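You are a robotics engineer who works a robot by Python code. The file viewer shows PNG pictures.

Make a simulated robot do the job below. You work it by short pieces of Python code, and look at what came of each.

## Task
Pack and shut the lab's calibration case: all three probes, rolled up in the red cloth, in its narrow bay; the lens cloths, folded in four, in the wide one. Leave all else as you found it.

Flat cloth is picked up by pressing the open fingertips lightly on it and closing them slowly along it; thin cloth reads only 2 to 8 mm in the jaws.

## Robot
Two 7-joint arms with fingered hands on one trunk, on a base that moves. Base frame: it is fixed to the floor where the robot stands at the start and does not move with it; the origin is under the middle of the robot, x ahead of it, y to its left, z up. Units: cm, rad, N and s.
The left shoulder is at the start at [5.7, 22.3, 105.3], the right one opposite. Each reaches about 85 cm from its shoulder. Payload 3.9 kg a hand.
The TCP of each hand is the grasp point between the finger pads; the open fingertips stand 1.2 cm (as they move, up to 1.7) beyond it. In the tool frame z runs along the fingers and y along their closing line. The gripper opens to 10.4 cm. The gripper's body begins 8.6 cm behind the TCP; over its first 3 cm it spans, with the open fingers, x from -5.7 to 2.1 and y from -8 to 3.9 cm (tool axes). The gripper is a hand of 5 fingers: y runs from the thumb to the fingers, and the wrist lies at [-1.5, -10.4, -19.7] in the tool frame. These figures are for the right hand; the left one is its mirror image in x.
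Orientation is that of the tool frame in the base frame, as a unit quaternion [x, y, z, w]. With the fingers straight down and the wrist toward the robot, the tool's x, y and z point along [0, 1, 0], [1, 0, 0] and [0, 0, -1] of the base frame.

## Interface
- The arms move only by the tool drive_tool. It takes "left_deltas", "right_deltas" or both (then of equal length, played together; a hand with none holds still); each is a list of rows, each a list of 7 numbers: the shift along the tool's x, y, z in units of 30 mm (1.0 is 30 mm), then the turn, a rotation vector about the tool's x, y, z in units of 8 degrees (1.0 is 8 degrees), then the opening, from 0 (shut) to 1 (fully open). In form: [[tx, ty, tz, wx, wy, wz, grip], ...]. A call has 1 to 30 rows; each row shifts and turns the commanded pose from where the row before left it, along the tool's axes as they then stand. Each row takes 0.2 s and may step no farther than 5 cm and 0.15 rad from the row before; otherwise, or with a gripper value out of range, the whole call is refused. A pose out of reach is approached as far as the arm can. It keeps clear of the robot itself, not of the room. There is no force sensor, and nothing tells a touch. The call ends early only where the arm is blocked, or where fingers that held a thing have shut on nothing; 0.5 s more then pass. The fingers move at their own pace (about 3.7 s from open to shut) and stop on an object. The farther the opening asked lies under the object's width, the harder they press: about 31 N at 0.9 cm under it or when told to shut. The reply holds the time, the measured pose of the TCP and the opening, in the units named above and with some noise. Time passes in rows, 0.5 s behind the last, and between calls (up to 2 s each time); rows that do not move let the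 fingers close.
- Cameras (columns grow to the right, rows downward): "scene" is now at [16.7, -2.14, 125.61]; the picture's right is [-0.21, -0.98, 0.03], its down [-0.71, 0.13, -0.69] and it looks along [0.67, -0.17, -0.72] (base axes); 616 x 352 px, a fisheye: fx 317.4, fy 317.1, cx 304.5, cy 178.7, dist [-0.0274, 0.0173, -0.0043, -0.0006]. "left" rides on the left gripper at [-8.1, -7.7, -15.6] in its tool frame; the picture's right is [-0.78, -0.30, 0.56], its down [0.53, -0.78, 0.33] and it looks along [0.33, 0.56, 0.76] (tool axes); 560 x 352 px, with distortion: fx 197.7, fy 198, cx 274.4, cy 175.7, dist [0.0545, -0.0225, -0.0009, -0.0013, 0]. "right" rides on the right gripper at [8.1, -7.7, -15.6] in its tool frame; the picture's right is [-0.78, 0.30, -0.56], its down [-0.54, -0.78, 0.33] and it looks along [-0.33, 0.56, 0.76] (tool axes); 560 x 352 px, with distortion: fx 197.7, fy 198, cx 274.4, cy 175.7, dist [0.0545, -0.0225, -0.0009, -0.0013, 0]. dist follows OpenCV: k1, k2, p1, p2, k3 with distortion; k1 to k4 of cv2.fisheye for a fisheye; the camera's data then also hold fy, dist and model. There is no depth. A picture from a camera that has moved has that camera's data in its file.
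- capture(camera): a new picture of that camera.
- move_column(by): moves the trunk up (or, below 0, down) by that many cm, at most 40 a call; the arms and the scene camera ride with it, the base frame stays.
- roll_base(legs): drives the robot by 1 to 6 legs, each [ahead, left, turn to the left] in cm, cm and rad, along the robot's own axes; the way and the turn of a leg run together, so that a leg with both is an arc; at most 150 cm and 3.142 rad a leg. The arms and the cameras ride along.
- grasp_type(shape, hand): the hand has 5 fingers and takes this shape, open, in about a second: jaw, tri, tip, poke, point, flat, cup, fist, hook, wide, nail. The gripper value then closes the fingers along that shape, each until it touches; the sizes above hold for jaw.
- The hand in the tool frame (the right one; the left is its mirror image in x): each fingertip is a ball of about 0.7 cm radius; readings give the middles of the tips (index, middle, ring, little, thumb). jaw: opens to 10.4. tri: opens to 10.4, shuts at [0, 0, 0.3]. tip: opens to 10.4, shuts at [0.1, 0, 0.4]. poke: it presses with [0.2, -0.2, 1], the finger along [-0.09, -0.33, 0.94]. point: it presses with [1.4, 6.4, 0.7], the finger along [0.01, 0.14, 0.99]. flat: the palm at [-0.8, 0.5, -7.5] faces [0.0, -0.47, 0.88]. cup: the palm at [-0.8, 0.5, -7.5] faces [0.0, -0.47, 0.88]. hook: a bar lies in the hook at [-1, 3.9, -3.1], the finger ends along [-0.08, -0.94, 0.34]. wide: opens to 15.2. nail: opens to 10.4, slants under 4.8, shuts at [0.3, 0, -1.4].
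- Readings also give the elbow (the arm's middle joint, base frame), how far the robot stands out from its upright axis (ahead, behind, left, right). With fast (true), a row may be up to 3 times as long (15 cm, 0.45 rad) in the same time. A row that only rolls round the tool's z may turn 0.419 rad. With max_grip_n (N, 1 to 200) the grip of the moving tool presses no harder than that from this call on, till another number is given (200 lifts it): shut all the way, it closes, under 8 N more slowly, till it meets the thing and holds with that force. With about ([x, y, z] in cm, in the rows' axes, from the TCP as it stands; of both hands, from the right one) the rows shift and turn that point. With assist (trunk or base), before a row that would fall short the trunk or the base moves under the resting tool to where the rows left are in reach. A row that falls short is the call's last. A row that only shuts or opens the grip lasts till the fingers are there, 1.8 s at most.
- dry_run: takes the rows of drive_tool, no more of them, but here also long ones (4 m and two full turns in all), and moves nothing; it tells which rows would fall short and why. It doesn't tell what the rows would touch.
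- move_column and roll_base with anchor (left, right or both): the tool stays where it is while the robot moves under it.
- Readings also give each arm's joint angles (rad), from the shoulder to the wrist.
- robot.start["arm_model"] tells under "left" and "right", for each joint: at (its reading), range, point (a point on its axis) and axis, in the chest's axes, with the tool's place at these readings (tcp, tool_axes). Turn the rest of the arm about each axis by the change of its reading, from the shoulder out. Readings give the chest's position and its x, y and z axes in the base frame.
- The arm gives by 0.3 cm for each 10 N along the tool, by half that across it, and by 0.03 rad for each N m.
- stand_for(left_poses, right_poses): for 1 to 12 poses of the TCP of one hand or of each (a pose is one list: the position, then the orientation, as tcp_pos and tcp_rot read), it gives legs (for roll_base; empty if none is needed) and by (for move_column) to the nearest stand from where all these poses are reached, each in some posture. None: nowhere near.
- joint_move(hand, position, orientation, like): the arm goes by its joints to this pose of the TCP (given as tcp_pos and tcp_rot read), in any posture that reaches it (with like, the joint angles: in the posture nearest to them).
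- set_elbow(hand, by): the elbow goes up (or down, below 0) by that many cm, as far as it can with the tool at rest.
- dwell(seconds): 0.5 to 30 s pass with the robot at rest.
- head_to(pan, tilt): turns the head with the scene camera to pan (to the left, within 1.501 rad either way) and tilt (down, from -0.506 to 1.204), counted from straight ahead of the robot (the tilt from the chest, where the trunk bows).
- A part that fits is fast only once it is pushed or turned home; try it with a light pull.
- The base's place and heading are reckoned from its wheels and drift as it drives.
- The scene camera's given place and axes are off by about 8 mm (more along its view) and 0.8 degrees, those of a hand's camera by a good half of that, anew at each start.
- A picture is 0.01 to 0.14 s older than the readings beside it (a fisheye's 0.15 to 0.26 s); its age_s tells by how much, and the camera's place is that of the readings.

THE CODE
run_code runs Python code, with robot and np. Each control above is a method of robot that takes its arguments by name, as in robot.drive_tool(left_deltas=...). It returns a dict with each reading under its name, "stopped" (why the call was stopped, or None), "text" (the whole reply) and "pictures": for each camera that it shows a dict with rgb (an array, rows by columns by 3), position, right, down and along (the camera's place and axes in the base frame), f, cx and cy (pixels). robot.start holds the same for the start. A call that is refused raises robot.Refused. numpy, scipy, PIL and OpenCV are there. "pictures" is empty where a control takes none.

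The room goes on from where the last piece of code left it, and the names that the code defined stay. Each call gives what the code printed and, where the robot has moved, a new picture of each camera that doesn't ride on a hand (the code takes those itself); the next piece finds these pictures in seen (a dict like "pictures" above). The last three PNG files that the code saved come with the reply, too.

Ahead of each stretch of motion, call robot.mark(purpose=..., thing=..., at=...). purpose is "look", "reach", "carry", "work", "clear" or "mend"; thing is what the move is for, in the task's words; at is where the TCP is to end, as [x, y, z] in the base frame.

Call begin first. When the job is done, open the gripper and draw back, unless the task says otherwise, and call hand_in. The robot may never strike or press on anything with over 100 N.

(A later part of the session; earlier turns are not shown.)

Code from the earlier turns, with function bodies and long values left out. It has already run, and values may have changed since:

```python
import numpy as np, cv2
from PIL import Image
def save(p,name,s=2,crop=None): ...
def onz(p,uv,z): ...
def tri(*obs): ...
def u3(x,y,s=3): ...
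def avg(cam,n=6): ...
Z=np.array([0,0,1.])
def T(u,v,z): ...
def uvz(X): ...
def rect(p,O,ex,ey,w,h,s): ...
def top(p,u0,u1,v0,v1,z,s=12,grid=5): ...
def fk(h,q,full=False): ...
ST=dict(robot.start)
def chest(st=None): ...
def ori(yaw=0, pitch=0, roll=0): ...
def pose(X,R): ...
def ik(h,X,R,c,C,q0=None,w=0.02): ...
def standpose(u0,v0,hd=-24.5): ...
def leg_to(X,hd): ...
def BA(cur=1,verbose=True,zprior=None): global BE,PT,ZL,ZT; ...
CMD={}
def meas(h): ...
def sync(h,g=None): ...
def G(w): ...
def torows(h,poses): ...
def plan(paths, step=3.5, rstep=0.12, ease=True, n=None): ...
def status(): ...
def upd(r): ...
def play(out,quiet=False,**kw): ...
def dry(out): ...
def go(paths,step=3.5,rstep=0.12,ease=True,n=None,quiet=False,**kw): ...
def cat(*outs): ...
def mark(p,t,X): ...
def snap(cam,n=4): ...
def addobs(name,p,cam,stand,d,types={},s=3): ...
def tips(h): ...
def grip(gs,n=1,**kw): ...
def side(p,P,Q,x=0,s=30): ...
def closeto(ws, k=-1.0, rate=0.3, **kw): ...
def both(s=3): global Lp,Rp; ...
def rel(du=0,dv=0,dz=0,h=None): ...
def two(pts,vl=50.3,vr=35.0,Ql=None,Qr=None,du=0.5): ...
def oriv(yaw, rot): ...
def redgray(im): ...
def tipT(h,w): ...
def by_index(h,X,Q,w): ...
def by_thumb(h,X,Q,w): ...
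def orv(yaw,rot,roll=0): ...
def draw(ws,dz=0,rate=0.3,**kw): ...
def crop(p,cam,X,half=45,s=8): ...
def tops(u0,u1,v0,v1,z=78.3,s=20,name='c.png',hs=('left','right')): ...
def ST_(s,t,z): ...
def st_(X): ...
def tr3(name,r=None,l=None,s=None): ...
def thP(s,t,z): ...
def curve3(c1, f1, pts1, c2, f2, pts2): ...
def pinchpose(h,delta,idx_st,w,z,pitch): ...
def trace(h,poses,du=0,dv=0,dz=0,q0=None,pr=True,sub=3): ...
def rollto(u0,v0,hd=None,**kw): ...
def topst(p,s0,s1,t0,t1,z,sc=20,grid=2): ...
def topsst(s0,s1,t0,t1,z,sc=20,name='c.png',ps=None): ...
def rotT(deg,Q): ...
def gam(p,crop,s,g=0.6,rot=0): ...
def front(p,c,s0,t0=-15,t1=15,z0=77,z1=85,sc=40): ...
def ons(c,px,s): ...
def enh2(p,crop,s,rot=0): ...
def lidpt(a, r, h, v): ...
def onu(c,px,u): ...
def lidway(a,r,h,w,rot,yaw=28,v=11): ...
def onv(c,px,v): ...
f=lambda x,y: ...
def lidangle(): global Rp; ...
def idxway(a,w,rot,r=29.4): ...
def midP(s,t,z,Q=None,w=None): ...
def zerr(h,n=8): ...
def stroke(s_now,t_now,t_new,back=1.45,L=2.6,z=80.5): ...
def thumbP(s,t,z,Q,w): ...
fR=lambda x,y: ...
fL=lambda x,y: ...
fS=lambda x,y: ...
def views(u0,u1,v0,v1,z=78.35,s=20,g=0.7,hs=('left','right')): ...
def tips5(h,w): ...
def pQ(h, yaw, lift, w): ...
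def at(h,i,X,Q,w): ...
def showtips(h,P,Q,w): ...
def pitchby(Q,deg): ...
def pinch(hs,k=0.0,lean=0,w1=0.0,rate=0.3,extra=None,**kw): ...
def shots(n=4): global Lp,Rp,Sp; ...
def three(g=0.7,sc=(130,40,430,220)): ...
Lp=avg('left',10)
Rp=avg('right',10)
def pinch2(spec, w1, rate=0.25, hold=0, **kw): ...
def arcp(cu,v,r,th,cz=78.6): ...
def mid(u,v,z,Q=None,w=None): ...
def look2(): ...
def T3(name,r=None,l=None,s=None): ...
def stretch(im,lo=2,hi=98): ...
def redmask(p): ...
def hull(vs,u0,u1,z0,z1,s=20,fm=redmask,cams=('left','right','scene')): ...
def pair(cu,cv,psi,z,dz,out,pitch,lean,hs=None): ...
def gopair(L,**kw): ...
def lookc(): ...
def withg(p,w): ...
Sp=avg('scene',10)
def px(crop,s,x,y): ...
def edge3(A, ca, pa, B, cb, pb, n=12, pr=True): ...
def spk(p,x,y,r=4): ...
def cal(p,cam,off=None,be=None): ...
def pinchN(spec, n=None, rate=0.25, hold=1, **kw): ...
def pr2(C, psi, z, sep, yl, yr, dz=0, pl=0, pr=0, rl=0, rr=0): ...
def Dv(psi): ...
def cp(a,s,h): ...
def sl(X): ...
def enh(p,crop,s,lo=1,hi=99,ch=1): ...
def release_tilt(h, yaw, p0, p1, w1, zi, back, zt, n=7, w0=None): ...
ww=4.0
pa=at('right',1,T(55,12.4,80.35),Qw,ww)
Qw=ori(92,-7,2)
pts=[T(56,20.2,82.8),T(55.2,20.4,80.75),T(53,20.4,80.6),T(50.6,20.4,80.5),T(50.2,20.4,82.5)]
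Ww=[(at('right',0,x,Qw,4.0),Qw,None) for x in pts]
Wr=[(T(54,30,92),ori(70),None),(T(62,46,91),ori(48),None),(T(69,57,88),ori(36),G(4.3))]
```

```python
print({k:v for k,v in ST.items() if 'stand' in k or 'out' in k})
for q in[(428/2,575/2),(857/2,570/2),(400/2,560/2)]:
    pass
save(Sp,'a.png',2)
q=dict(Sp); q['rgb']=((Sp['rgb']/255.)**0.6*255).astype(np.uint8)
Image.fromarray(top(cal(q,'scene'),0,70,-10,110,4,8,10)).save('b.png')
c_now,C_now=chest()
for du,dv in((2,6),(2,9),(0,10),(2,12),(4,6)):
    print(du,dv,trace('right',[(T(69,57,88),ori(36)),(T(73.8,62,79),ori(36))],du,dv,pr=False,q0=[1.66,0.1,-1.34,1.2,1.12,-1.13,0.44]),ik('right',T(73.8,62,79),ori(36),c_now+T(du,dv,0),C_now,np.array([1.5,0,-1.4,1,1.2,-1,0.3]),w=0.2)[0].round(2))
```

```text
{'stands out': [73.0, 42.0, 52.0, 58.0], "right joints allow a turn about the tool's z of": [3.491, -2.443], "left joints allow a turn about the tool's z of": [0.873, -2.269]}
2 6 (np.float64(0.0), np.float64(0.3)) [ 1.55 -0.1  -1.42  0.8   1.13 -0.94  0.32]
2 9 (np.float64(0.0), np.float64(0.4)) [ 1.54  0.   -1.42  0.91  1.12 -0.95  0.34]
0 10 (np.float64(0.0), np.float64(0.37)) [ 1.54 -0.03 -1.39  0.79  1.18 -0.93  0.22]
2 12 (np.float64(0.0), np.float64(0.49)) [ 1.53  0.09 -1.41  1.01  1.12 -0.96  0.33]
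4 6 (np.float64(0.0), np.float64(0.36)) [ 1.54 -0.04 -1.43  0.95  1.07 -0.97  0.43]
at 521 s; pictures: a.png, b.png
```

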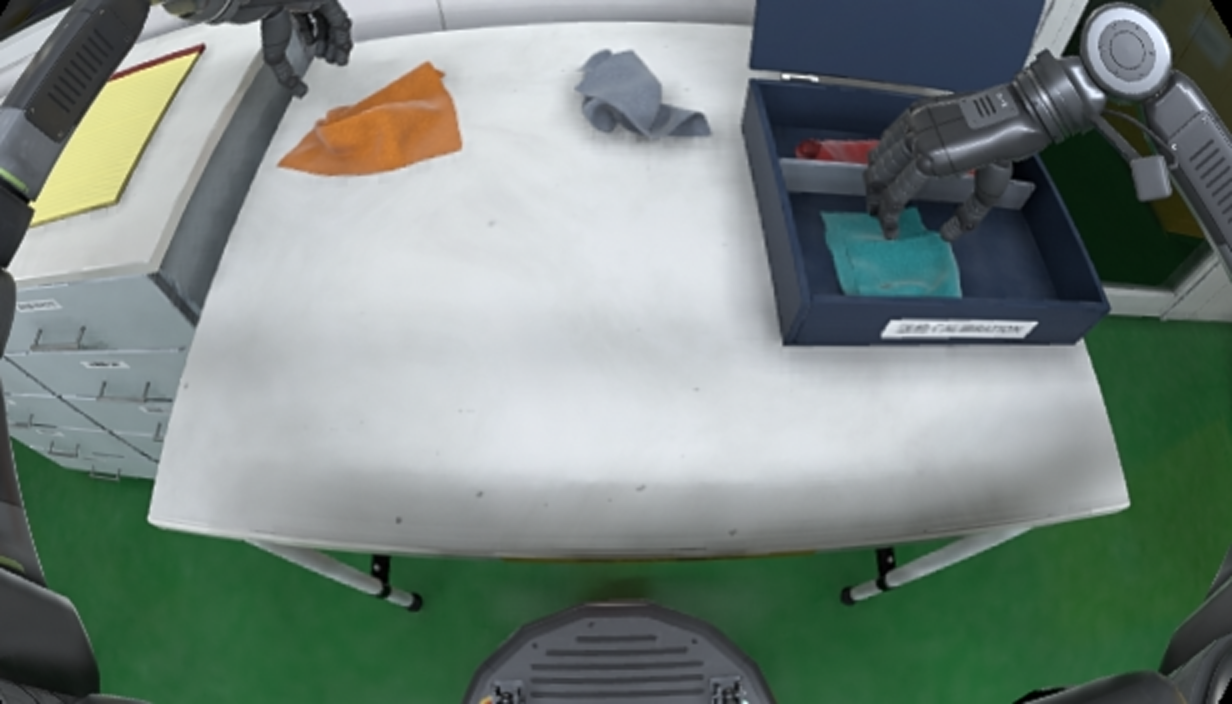

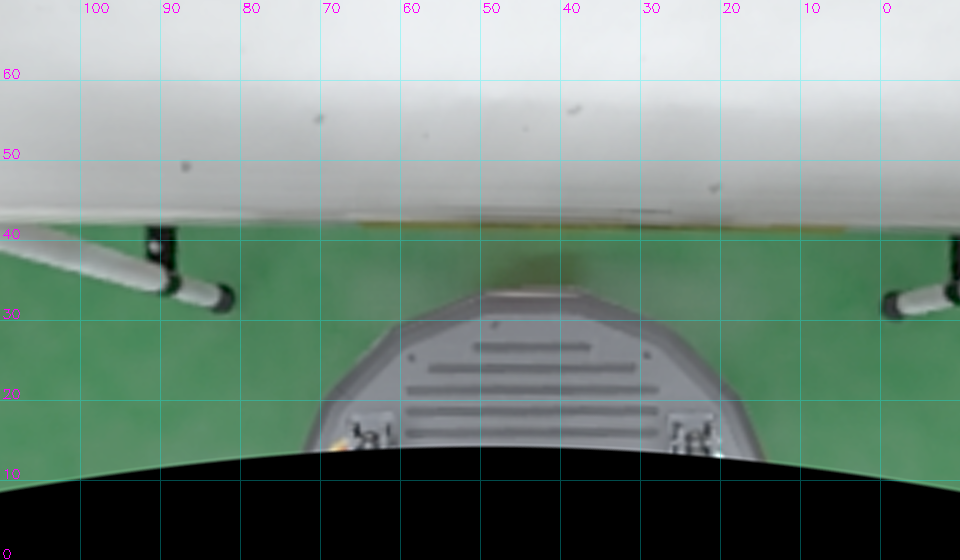

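```python
rollto(9,49.5)
Wr=[(T(62,42,91),ori(58),None),(T(70.5,58.5,85.5),ori(36),G(4.0))]
Wl=[(T(73.5,78.5,88),ori(-42),None),(T(71.5,79,85),ori(-55),G(3.8))]
go({'right':Wr,'left':Wl},step=3.5,rstep=0.13)
shots(6); views(64,92,54,86,78.4,30,0.8,hs=())
```

```text
roll None [ 9.33 49.63  0.  ] -0.434
left at [71.52 79.05 84.98] err [ 0.02  0.05 -0.02] rot [-0.   0.3  0.1] w 3.74 q [ 1.52  0.85 -1.19  1.19  1.76 -1.21 -0.71] elb [ 37.  95. 101.]
right at [70.55 58.53 85.49] err [ 0.05  0.03 -0.01] rot [-0.3 -0.1  0.2] w 4.04 q [ 1.6   0.12 -1.35  1.24  1.07 -1.15  0.5 ] elb [ 47.  25. 101.]
chest [ 10.99  49.67 105.93] clock 525.5
at 526 s; pictures: scene, a.png, b.png, c.png
```

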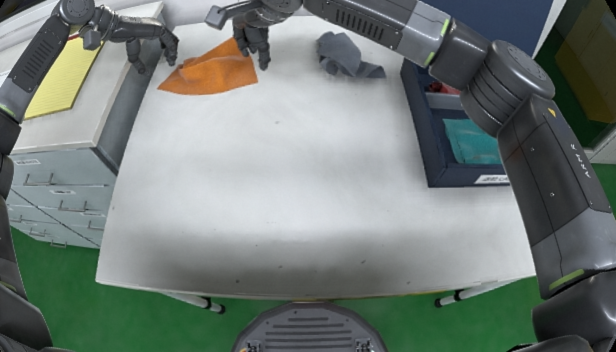

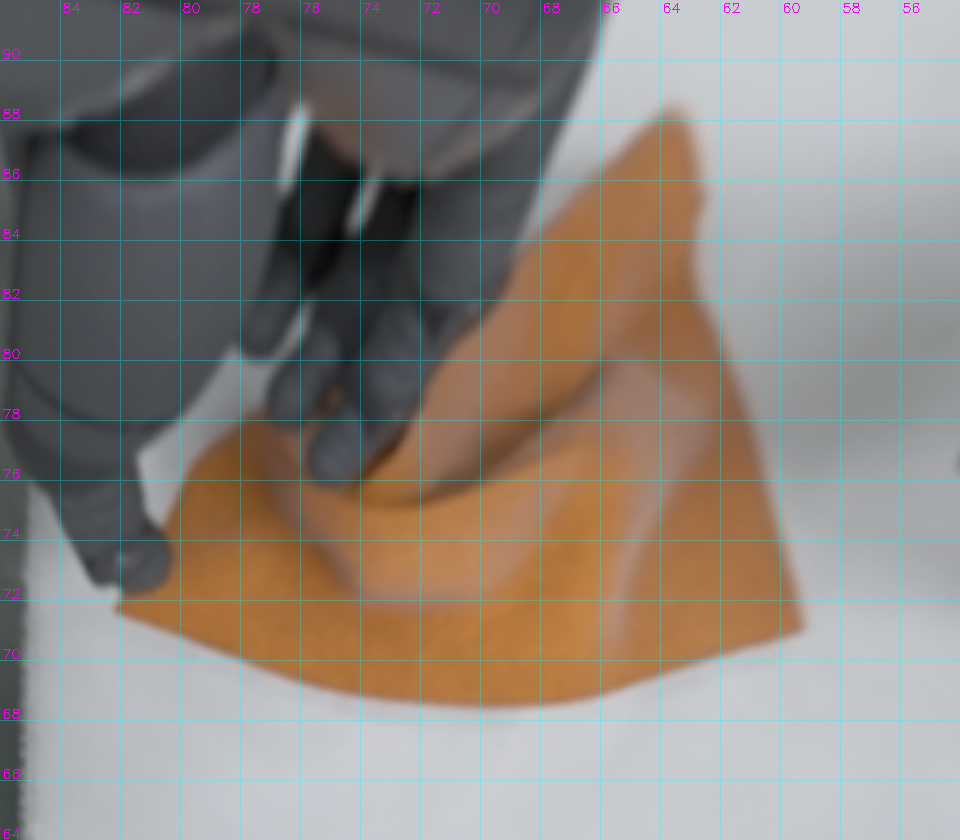

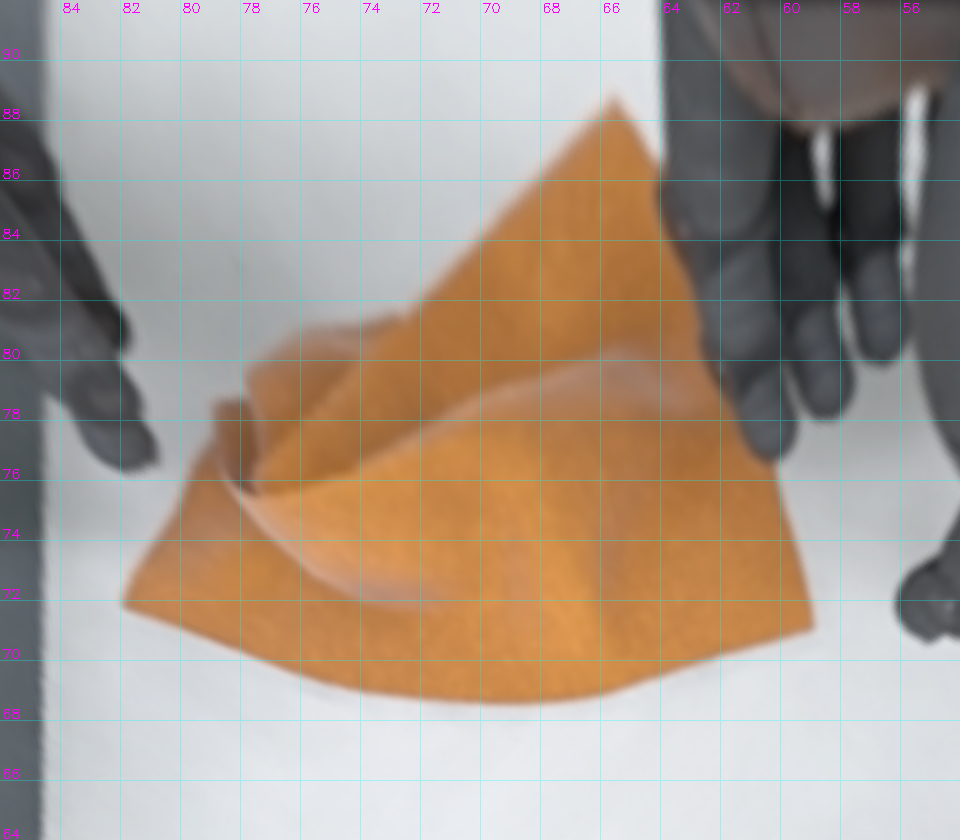

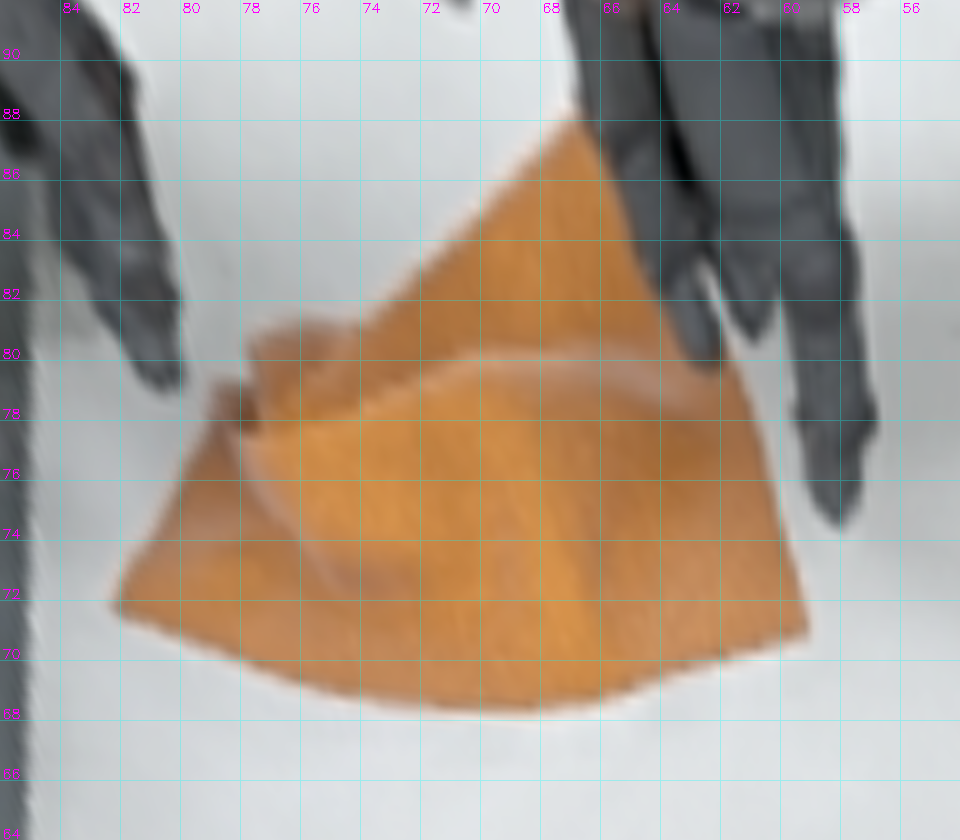

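```python
wO=3.8
QL=pQ('left',-25,4,wO); QR=pQ('right',22,4,wO)
PL=at('left',4,T(72.35,80.2,78.58),QL,wO); PR=at('right',4,T(71.95,60.85,78.58),QR,wO)
showtips('left',PL,QL,wO); showtips('right',PR,QR,wO)
mark('reach','orange lens cloth',PR)
go({'left':[(PL+Z*2.2,QL,G(wO)),(PL,QL,G(wO))],'right':[(PR+Z*2.2,QR,G(wO)),(PR,QR,G(wO))]},step=1.8,rstep=0.13)
shots(4); views(64,88,54,86,78.4,30,0.8)
```

```text
left [74.76 79.05 78.94] [[76.9, 77.4, 78.6], [77.6, 79.0, 78.7], [78.3, 80.4, 79.2], [79.1, 81.6, 80.5], [72.4, 80.2, 78.6]]
right [74.42 61.87 78.94] [[76.6, 63.4, 78.6], [77.3, 61.8, 78.7], [77.9, 60.3, 79.2], [78.6, 59.1, 80.5], [72.0, 60.8, 78.6]]
left at [74.75 79.09 79.32] err [-0.01  0.04  0.38] rot [-0.1 -0.3 -0. ] w 3.77 q [ 1.46  0.86 -1.34  1.34  1.3  -0.87  0.04] elb [ 37.  95. 100.]
right at [74.45 62.02 79.36] err [0.04 0.15 0.42] rot [ 0.1 -0.3  0.3] w 3.86 q [ 1.58 -0.11 -1.52  0.9   0.9  -1.03  0.76] elb [ 47.  33. 100.]
chest [ 10.75  49.68 106.03] clock 527.4
at 527 s; pictures: scene, a.png, b.png, c.png
```

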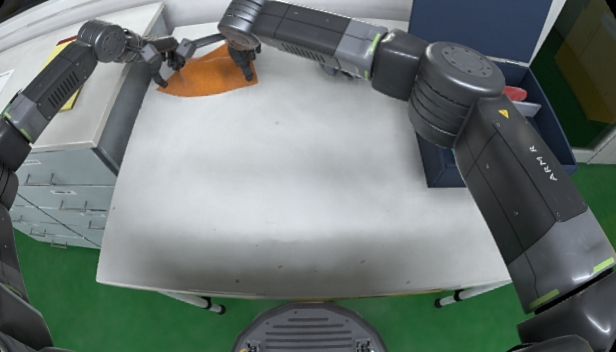

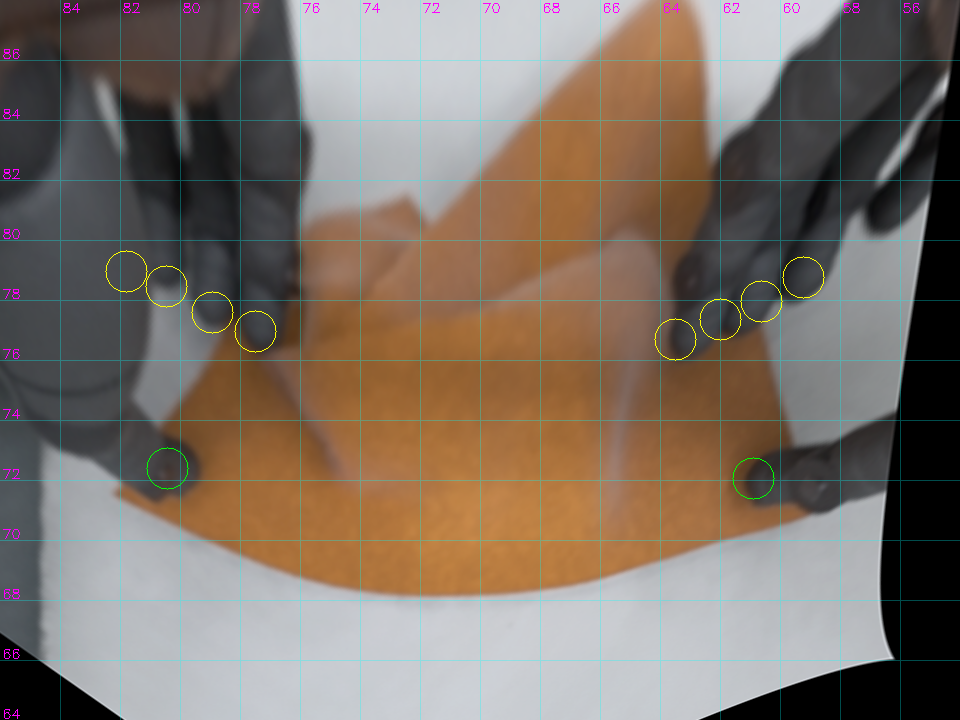

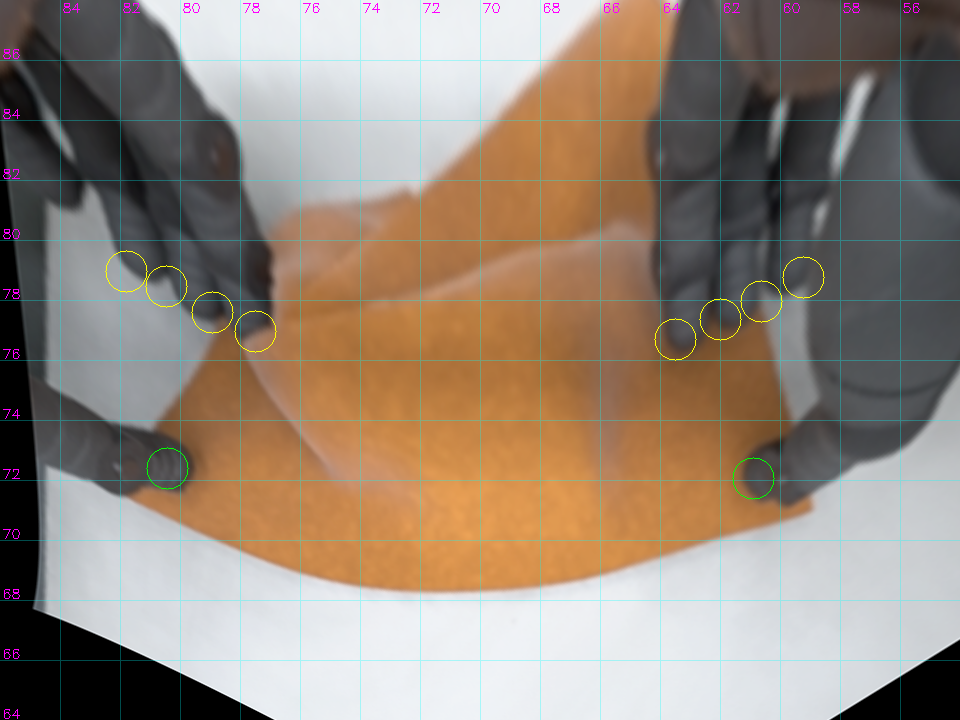

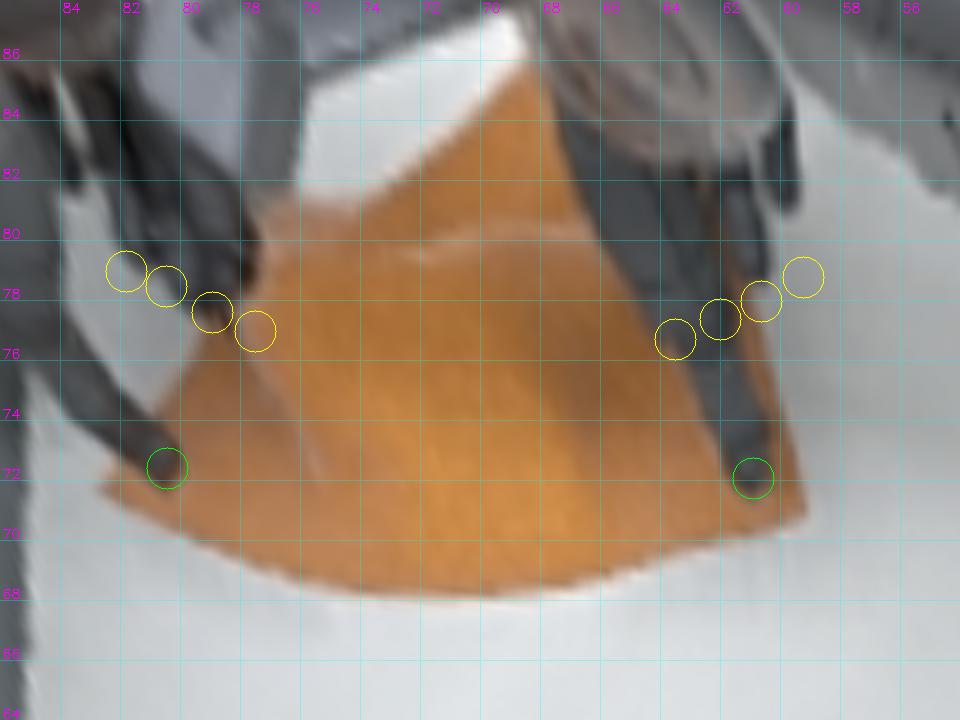

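```python
pinchN({'left':(-0.8,0,0.05),'right':(-0.8,0,0.05)},rate=0.28,max_grip_n=15)
mark('work','orange lens cloth (fold)',rel(-1.5,0,5,'right'))
go({'left':[(rel(-1.5,0,5,'left'),ori(-20),None)],'right':[(rel(-1.5,0,5,'right'),ori(20),None)]},step=1.5)
shots(4); three(0.8,(140,20,300,120))
```

```text
left at [73.38 79.72 79.21] err [-0.01  0.02  0.22] rot [-0.2 -0.2 -0.1] w 0.6 q [ 1.45  0.92 -1.33  1.41  1.29 -0.87  0.06] elb [ 35.  97. 100.]
right at [73.12 61.46 79.23] err [0.11 0.16 0.24] rot [ 0.1 -0.3 -0.3] w 1.03 q [ 1.57 -0.06 -1.53  1.02  0.87 -1.07  0.83] elb [ 47.  31. 100.]
chest [ 10.86  49.7  106.  ] clock 530.9
left at [71.9  79.83 84.07] err [0.01 0.14 0.08] rot [-0.1 -0.1 -0.2] w 0.62 q [ 1.54  0.95 -1.33  1.47  1.35 -1.01  0.17] elb [ 35.  97. 102.]
right at [71.56 61.42 84.03] err [0.06 0.12 0.04] rot [-0.3 -0.   0. ] w 1.0 q [ 1.65 -0.02 -1.47  1.11  0.97 -1.17  0.86] elb [ 47.  30. 103.]
chest [ 10.98  49.73 105.93] clock 532.3
at 532 s; pictures: scene, a.png, b.png, c.png
```

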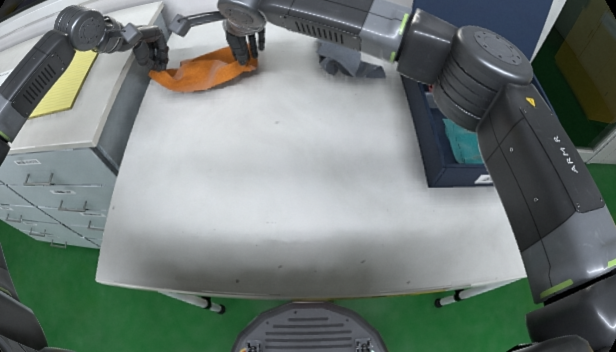

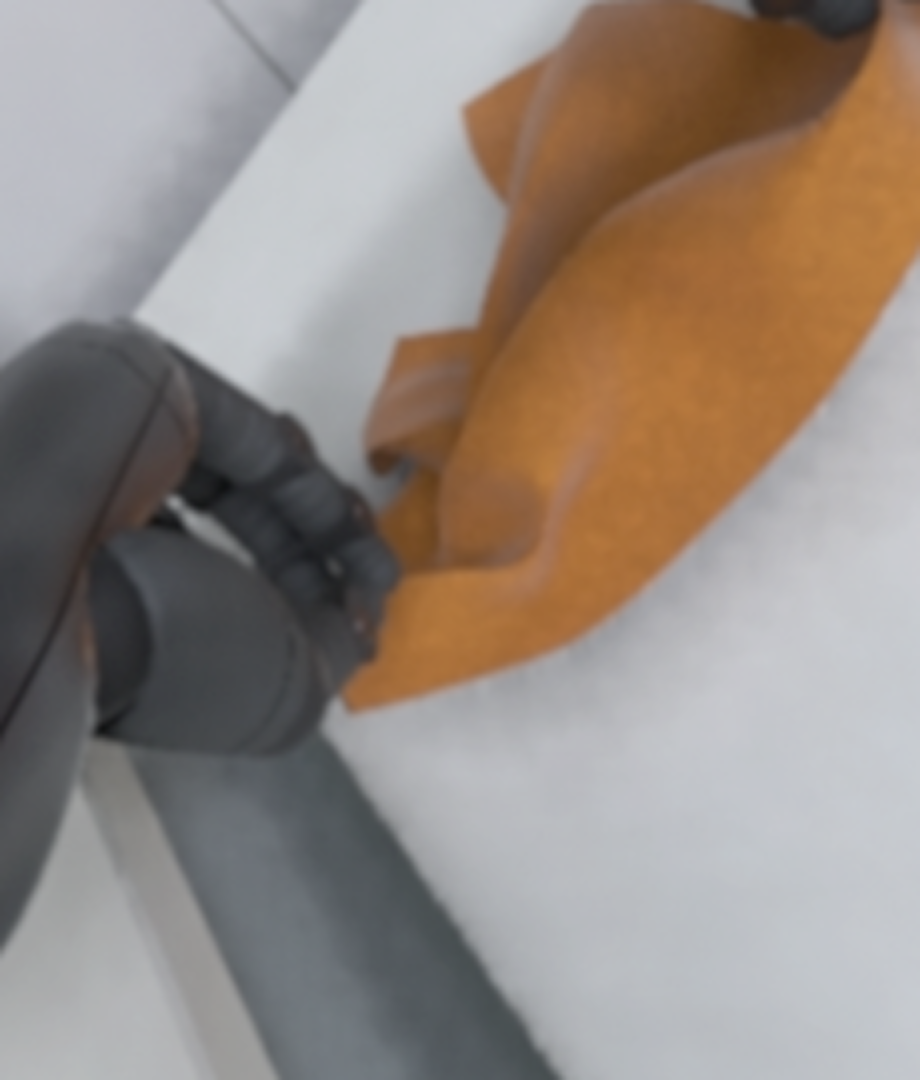

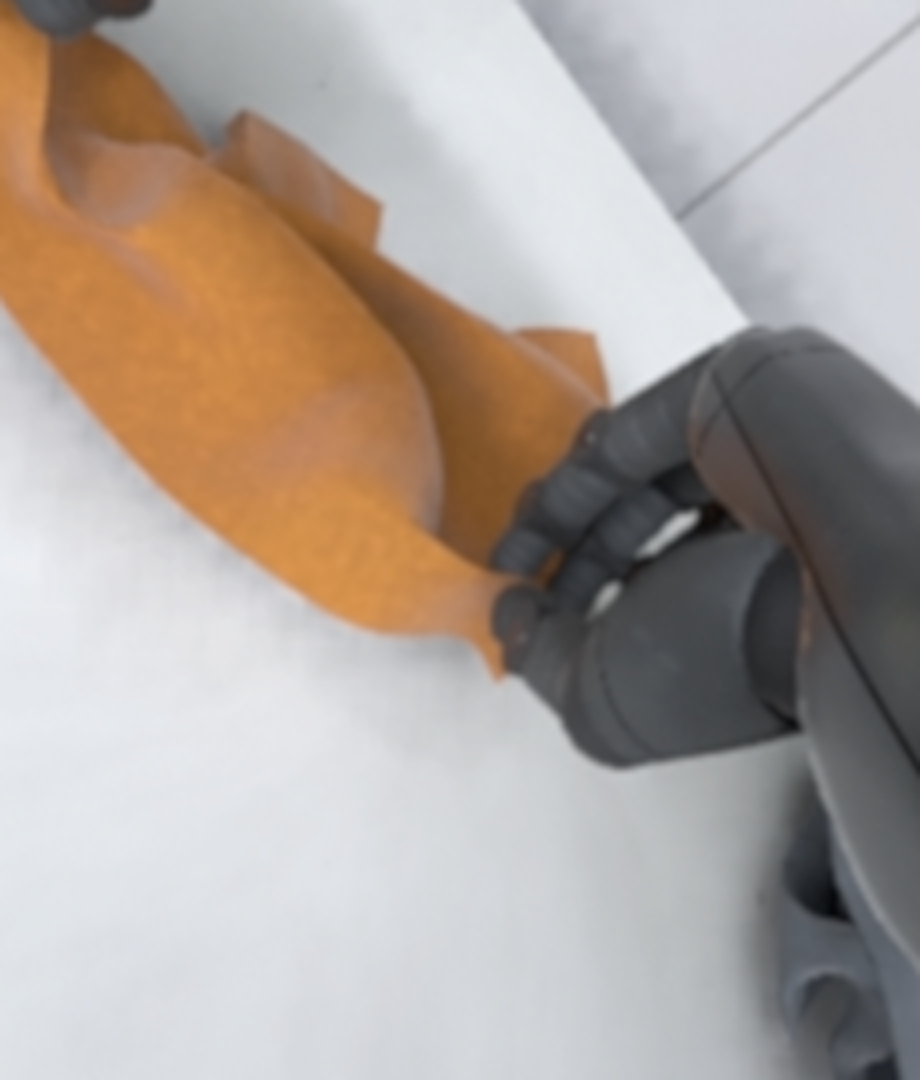

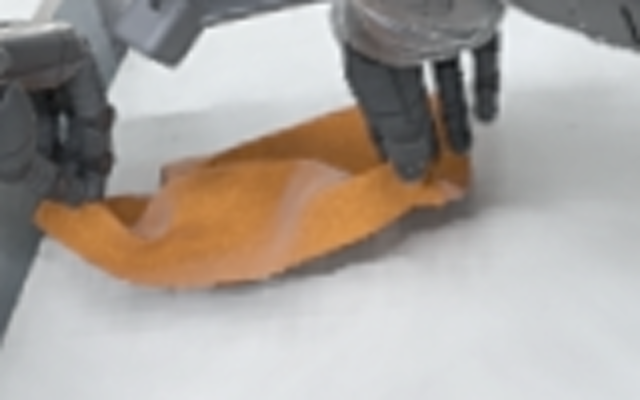

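```python
L=[pr2((66,67),90,93,19,-18,20),pr2((49.5,57),90,100.5,19.8,-15,20)]
c_now,C_now=chest()
for h in('left','right'): print(trace(h,[(CMD[h][0],CMD[h][1])]+[p[h][:2] for p in L]))
gopair(L,step=2.8)
shots(2); shots(4); save(Sp,'a.png',2); save(Lp,'b.png',2); save(Rp,'c.png',2)
```

```text
left [72. 80. 84.] [ 1.54  0.95 -1.33  1.47  1.34 -1.01  0.18] err 0.00
   left [66. 76. 93.] [ 1.7   1.03 -1.28  1.76  1.34 -1.23  0.43] err 0.00
   left [ 49.  67. 100.] [ 1.93  1.   -1.18  2.31  1.46 -1.59  1.04] err 0.00
(np.float64(0.0), np.float64(0.2))
   right [72. 61. 84.] [ 1.64 -0.01 -1.47  1.12  0.97 -1.17  0.86] err 0.00
   right [66. 57. 93.] [ 1.77  0.16 -1.39  1.47  1.06 -1.38  0.97] err 0.00
   right [ 49.  47. 100.] [ 1.91  0.5  -1.2   2.18  1.33 -1.69  1.28] err 0.00
(np.float64(0.0), np.float64(0.32))
left at [ 49.46  66.97 100.49] err [-0.04  0.07 -0.01] rot [0.  0.  0.1] w 0.62 q [ 1.93  1.02 -1.18  2.31  1.47 -1.59  1.03] elb [ 33.  99. 110.]
right at [ 49.58  47.12 100.53] err [0.08 0.02 0.03] rot [-0.2 -0.1  0. ] w 1.0 q [ 1.9   0.49 -1.19  2.17  1.32 -1.71  1.28] elb [ 44.  13. 111.]
chest [ 10.83  49.57 105.93] clock 535.6
at 536 s; pictures: scene, a.png, b.png, c.png
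```

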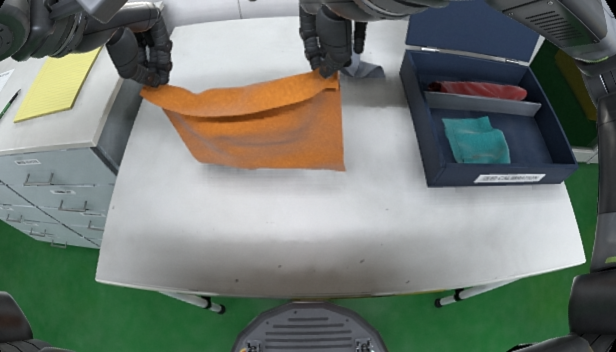

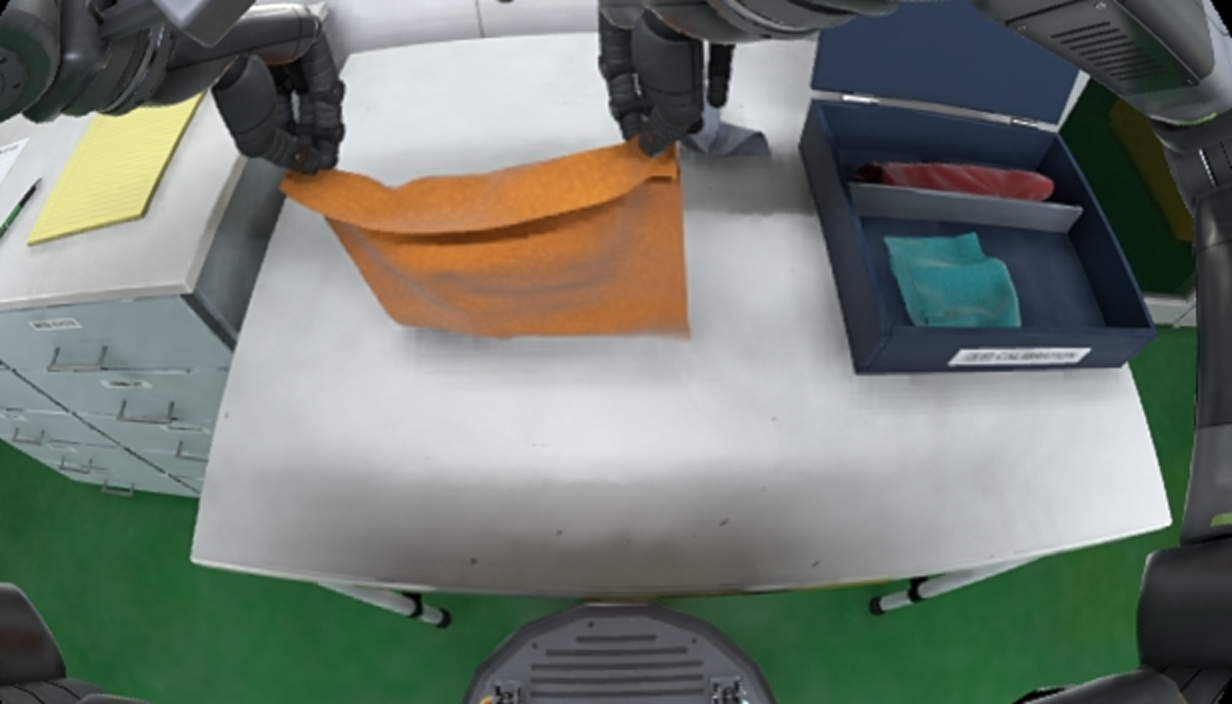

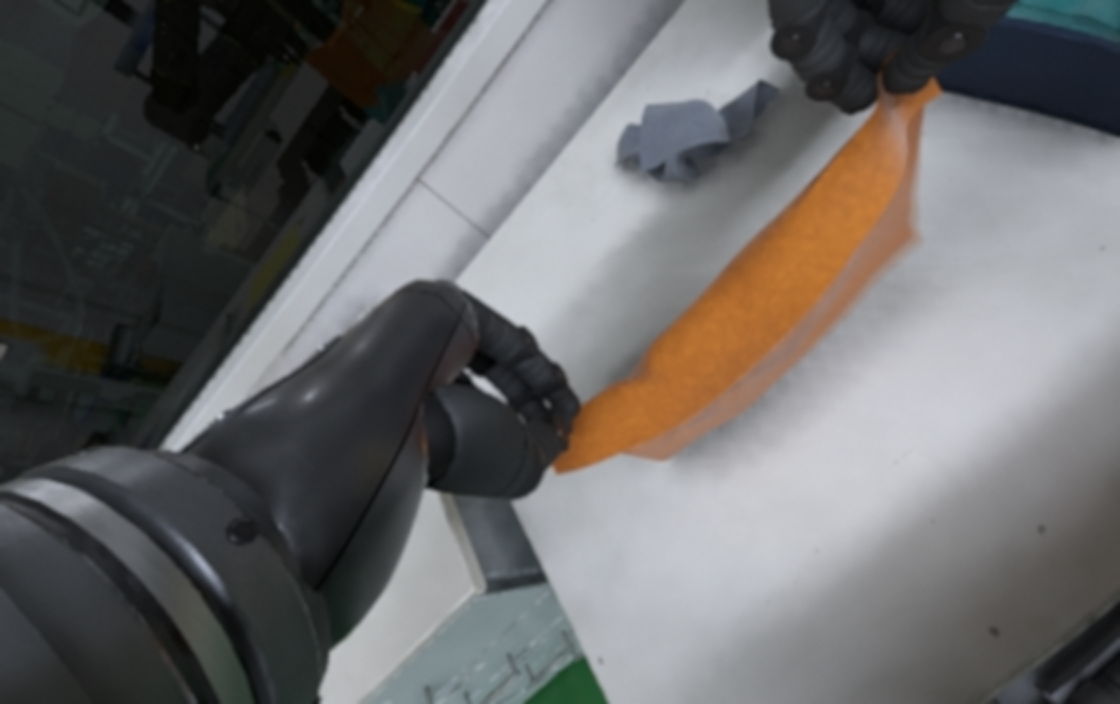

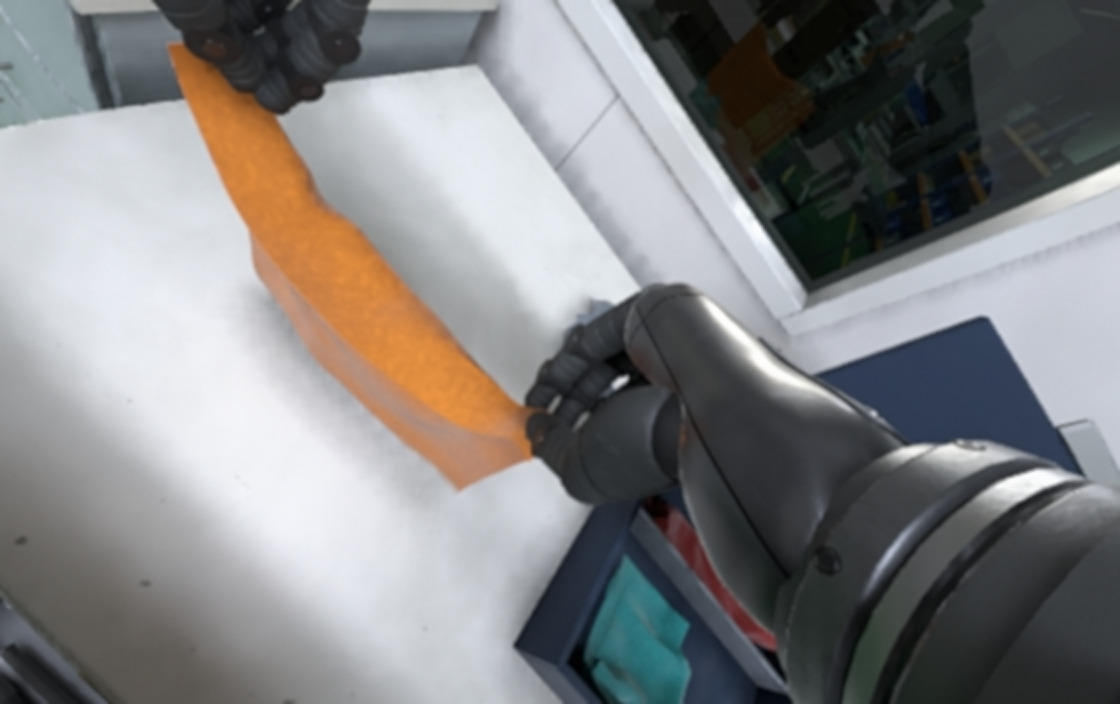

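```python
shots(4)
Image.fromarray(gam(Sp,(125,50,365,190),4.5,0.8)).save('a.png')
b1=T3('bottom right',(230,245),(458,119),(345,169)); b2=T3('bottom left',(128,134),(332,230),(200,162))
T3('B tip',(84,22),(277,236),(140,95)); T3('A tip',None,(470,45),(336,90))
L=[pr2((52.5,57),90,98,19.9,-15,20),pr2((58.5,57),90,92,19.9,-15,20),pr2((63,57),90,87.5,19.9,-15,20),pr2((65.5,57),90,85.8,19.9,-15,20)]
gopair(L,step=1.8)
shots(2);shots(4); views(44,74,40,74,78.35,28,0.8)
```

```text
bottom right [50.36 42.45 79.79] [6.1, 6.7, 8.6]
bottom left [51.17 67.81 79.78] [3.3, 0.7, 2.2]
B tip [ 47.77  68.45 100.33] [1.5, 1.9, 1.5]
A tip [48.48 45.87 98.53] [2.7, 1.9]
left at [65.54 67.07 85.8 ] err [0.04 0.12 0.  ] rot [-0.1  0.2  0.1] w 0.62 q [ 1.61  0.85 -1.4   1.86  1.07 -1.2   0.8 ] elb [ 37.  95. 103.]
right at [65.52 47.16 85.79] err [ 0.02  0.11 -0.01] rot [-0.1  0.   0. ] w 1.0 q [ 1.62  0.47 -1.42  1.73  0.97 -1.29  0.94] elb [ 45.  14. 102.]
chest [ 10.95  49.61 105.96] clock 541.1
at 541 s; pictures: scene, a.png, b.png, c.png
```

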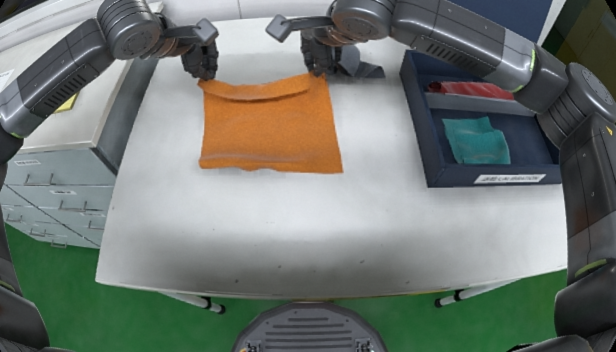

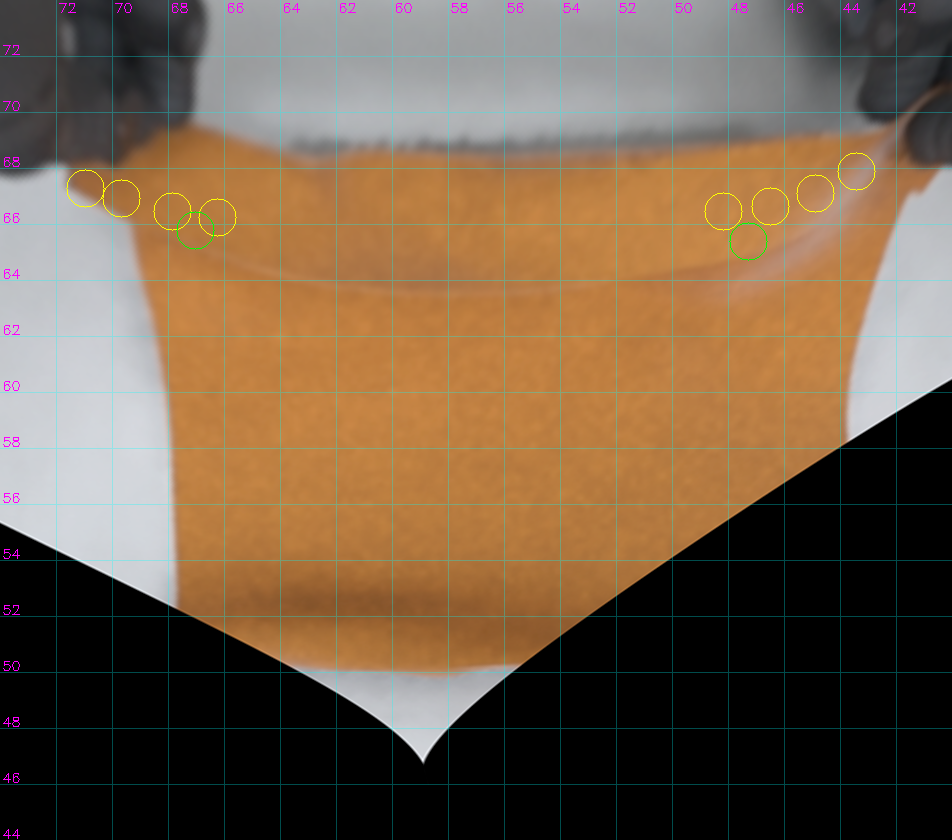

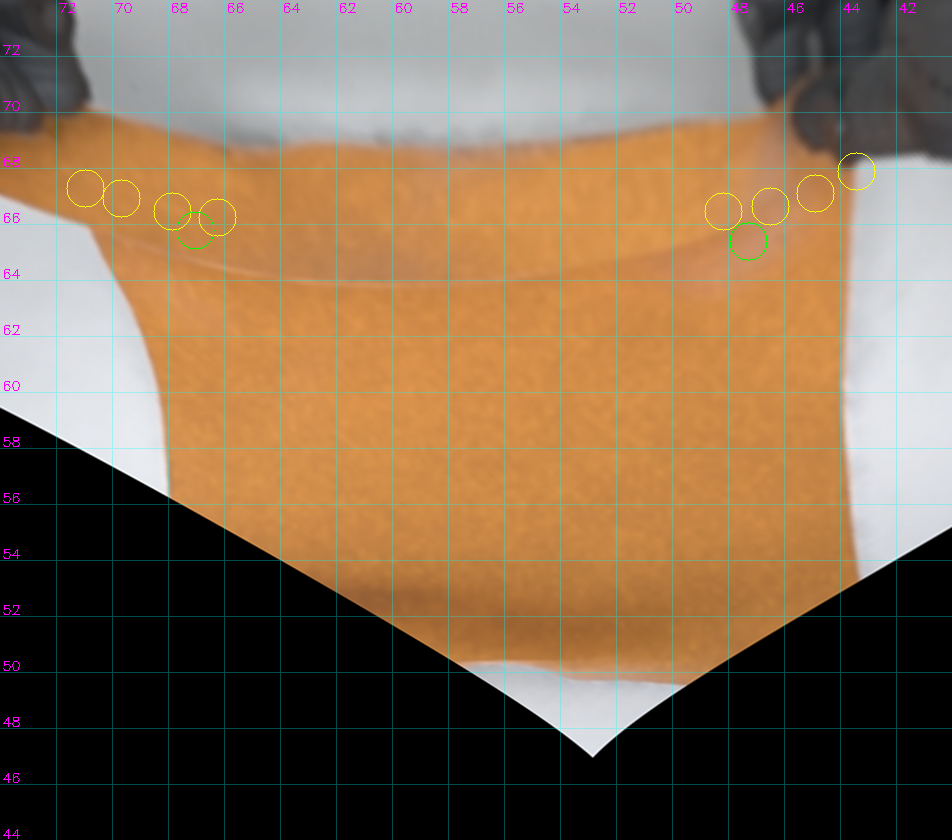

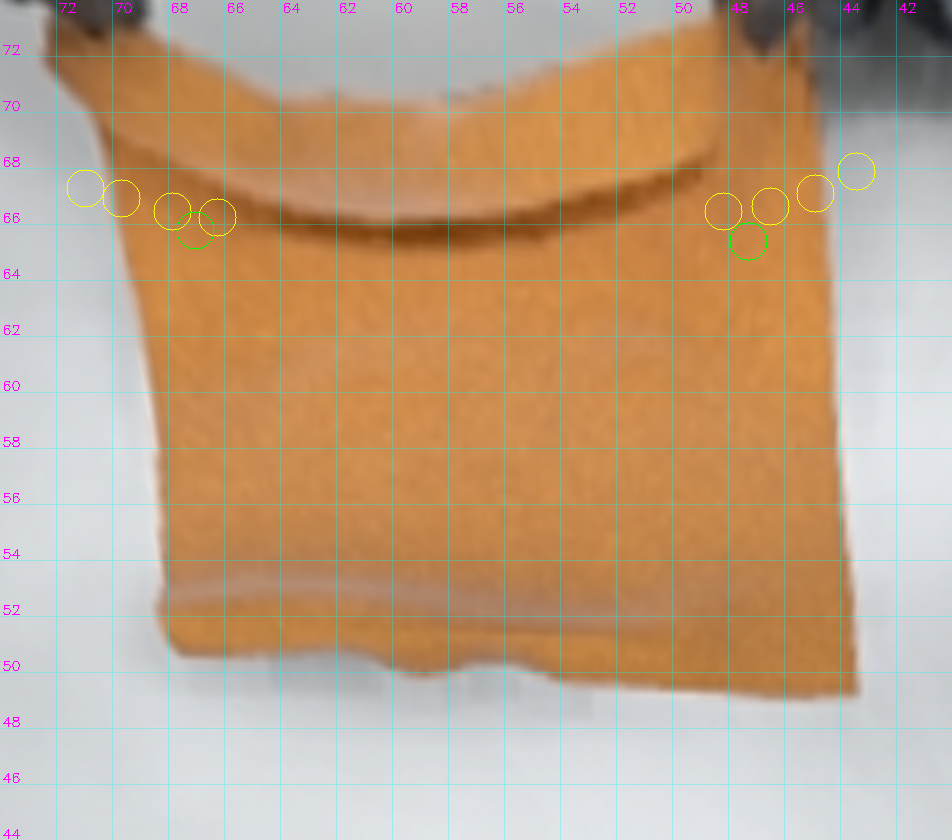

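```python
QLd=pQ('left',-15,4,1.5); QRd=pQ('right',14,4,1.5)
def two(s,h,f,p): 
    return {'left':(T(50.1+s,67.0-1.0*f,78.1+h),pitchby(QLd,p),None),'right':(T(49.3+s,47.1-1.4*f,78.1+h),pitchby(QRd,p),None)}
L=[two(11.5,7.8,0.4,-4),two(7.5,6.6,0.8,-8),two(4.6,4.6,1,-10),two(3.9,3.0,1,-7),two(4.2,1.25,1,0)]
showtips('left',*L[-1]['left'][:2],0.6); showtips('right',*L[-1]['right'][:2],1.0)
cam=lambda h,p: uvz(p[h][0]+p[h][1]@np.array([8.1*(1 if h=='right' else -1),-7.7,-15.6]))
print([round(float(np.linalg.norm(cam('left',p)-cam('right',p))),1) for p in L])
c_now,C_now=chest()
for h in('left','right'): print(trace(h,[(CMD[h][0],CMD[h][1])]+[p[h][:2] for p in L],pr=False))
gopair(L,step=1.5)
shots(2);shots(4); views(44,70,40,72,78.5,30,0.8)
```

```text
left [54.3  66.   79.35] [[55.1, 65.2, 79.0], [55.6, 66.8, 79.1], [56.0, 68.4, 79.5], [56.5, 69.7, 80.9], [53.3, 66.3, 79.0]]
right [53.5  45.7  79.35] [[54.5, 46.5, 79.0], [55.0, 44.9, 79.1], [55.4, 43.3, 79.6], [55.9, 42.1, 80.9], [52.3, 45.4, 79.0]]
[6.0, 5.5, 5.3, 5.8, 6.8]
(np.float64(0.0), np.float64(0.21))
(np.float64(0.0), np.float64(0.32))
left at [54.27 66.16 79.36] err [-0.03  0.16  0.01] rot [ 0.1 -0.   0.1] w 0.62 q [ 1.45  0.98 -1.51  2.31  0.67 -1.28  1.15] elb [ 34.  98. 100.]
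right at [53.54 45.79 79.4 ] err [0.04 0.09 0.05] rot [-0.1  0.1 -0.2] w 1.0 q [ 1.5   0.52 -1.57  2.19  0.64 -1.55  1.4 ] elb [43. 13. 99.]
chest [ 10.85  49.59 105.92] clock 544.1
at 544 s; pictures: scene, a.png, b.png, c.png
```

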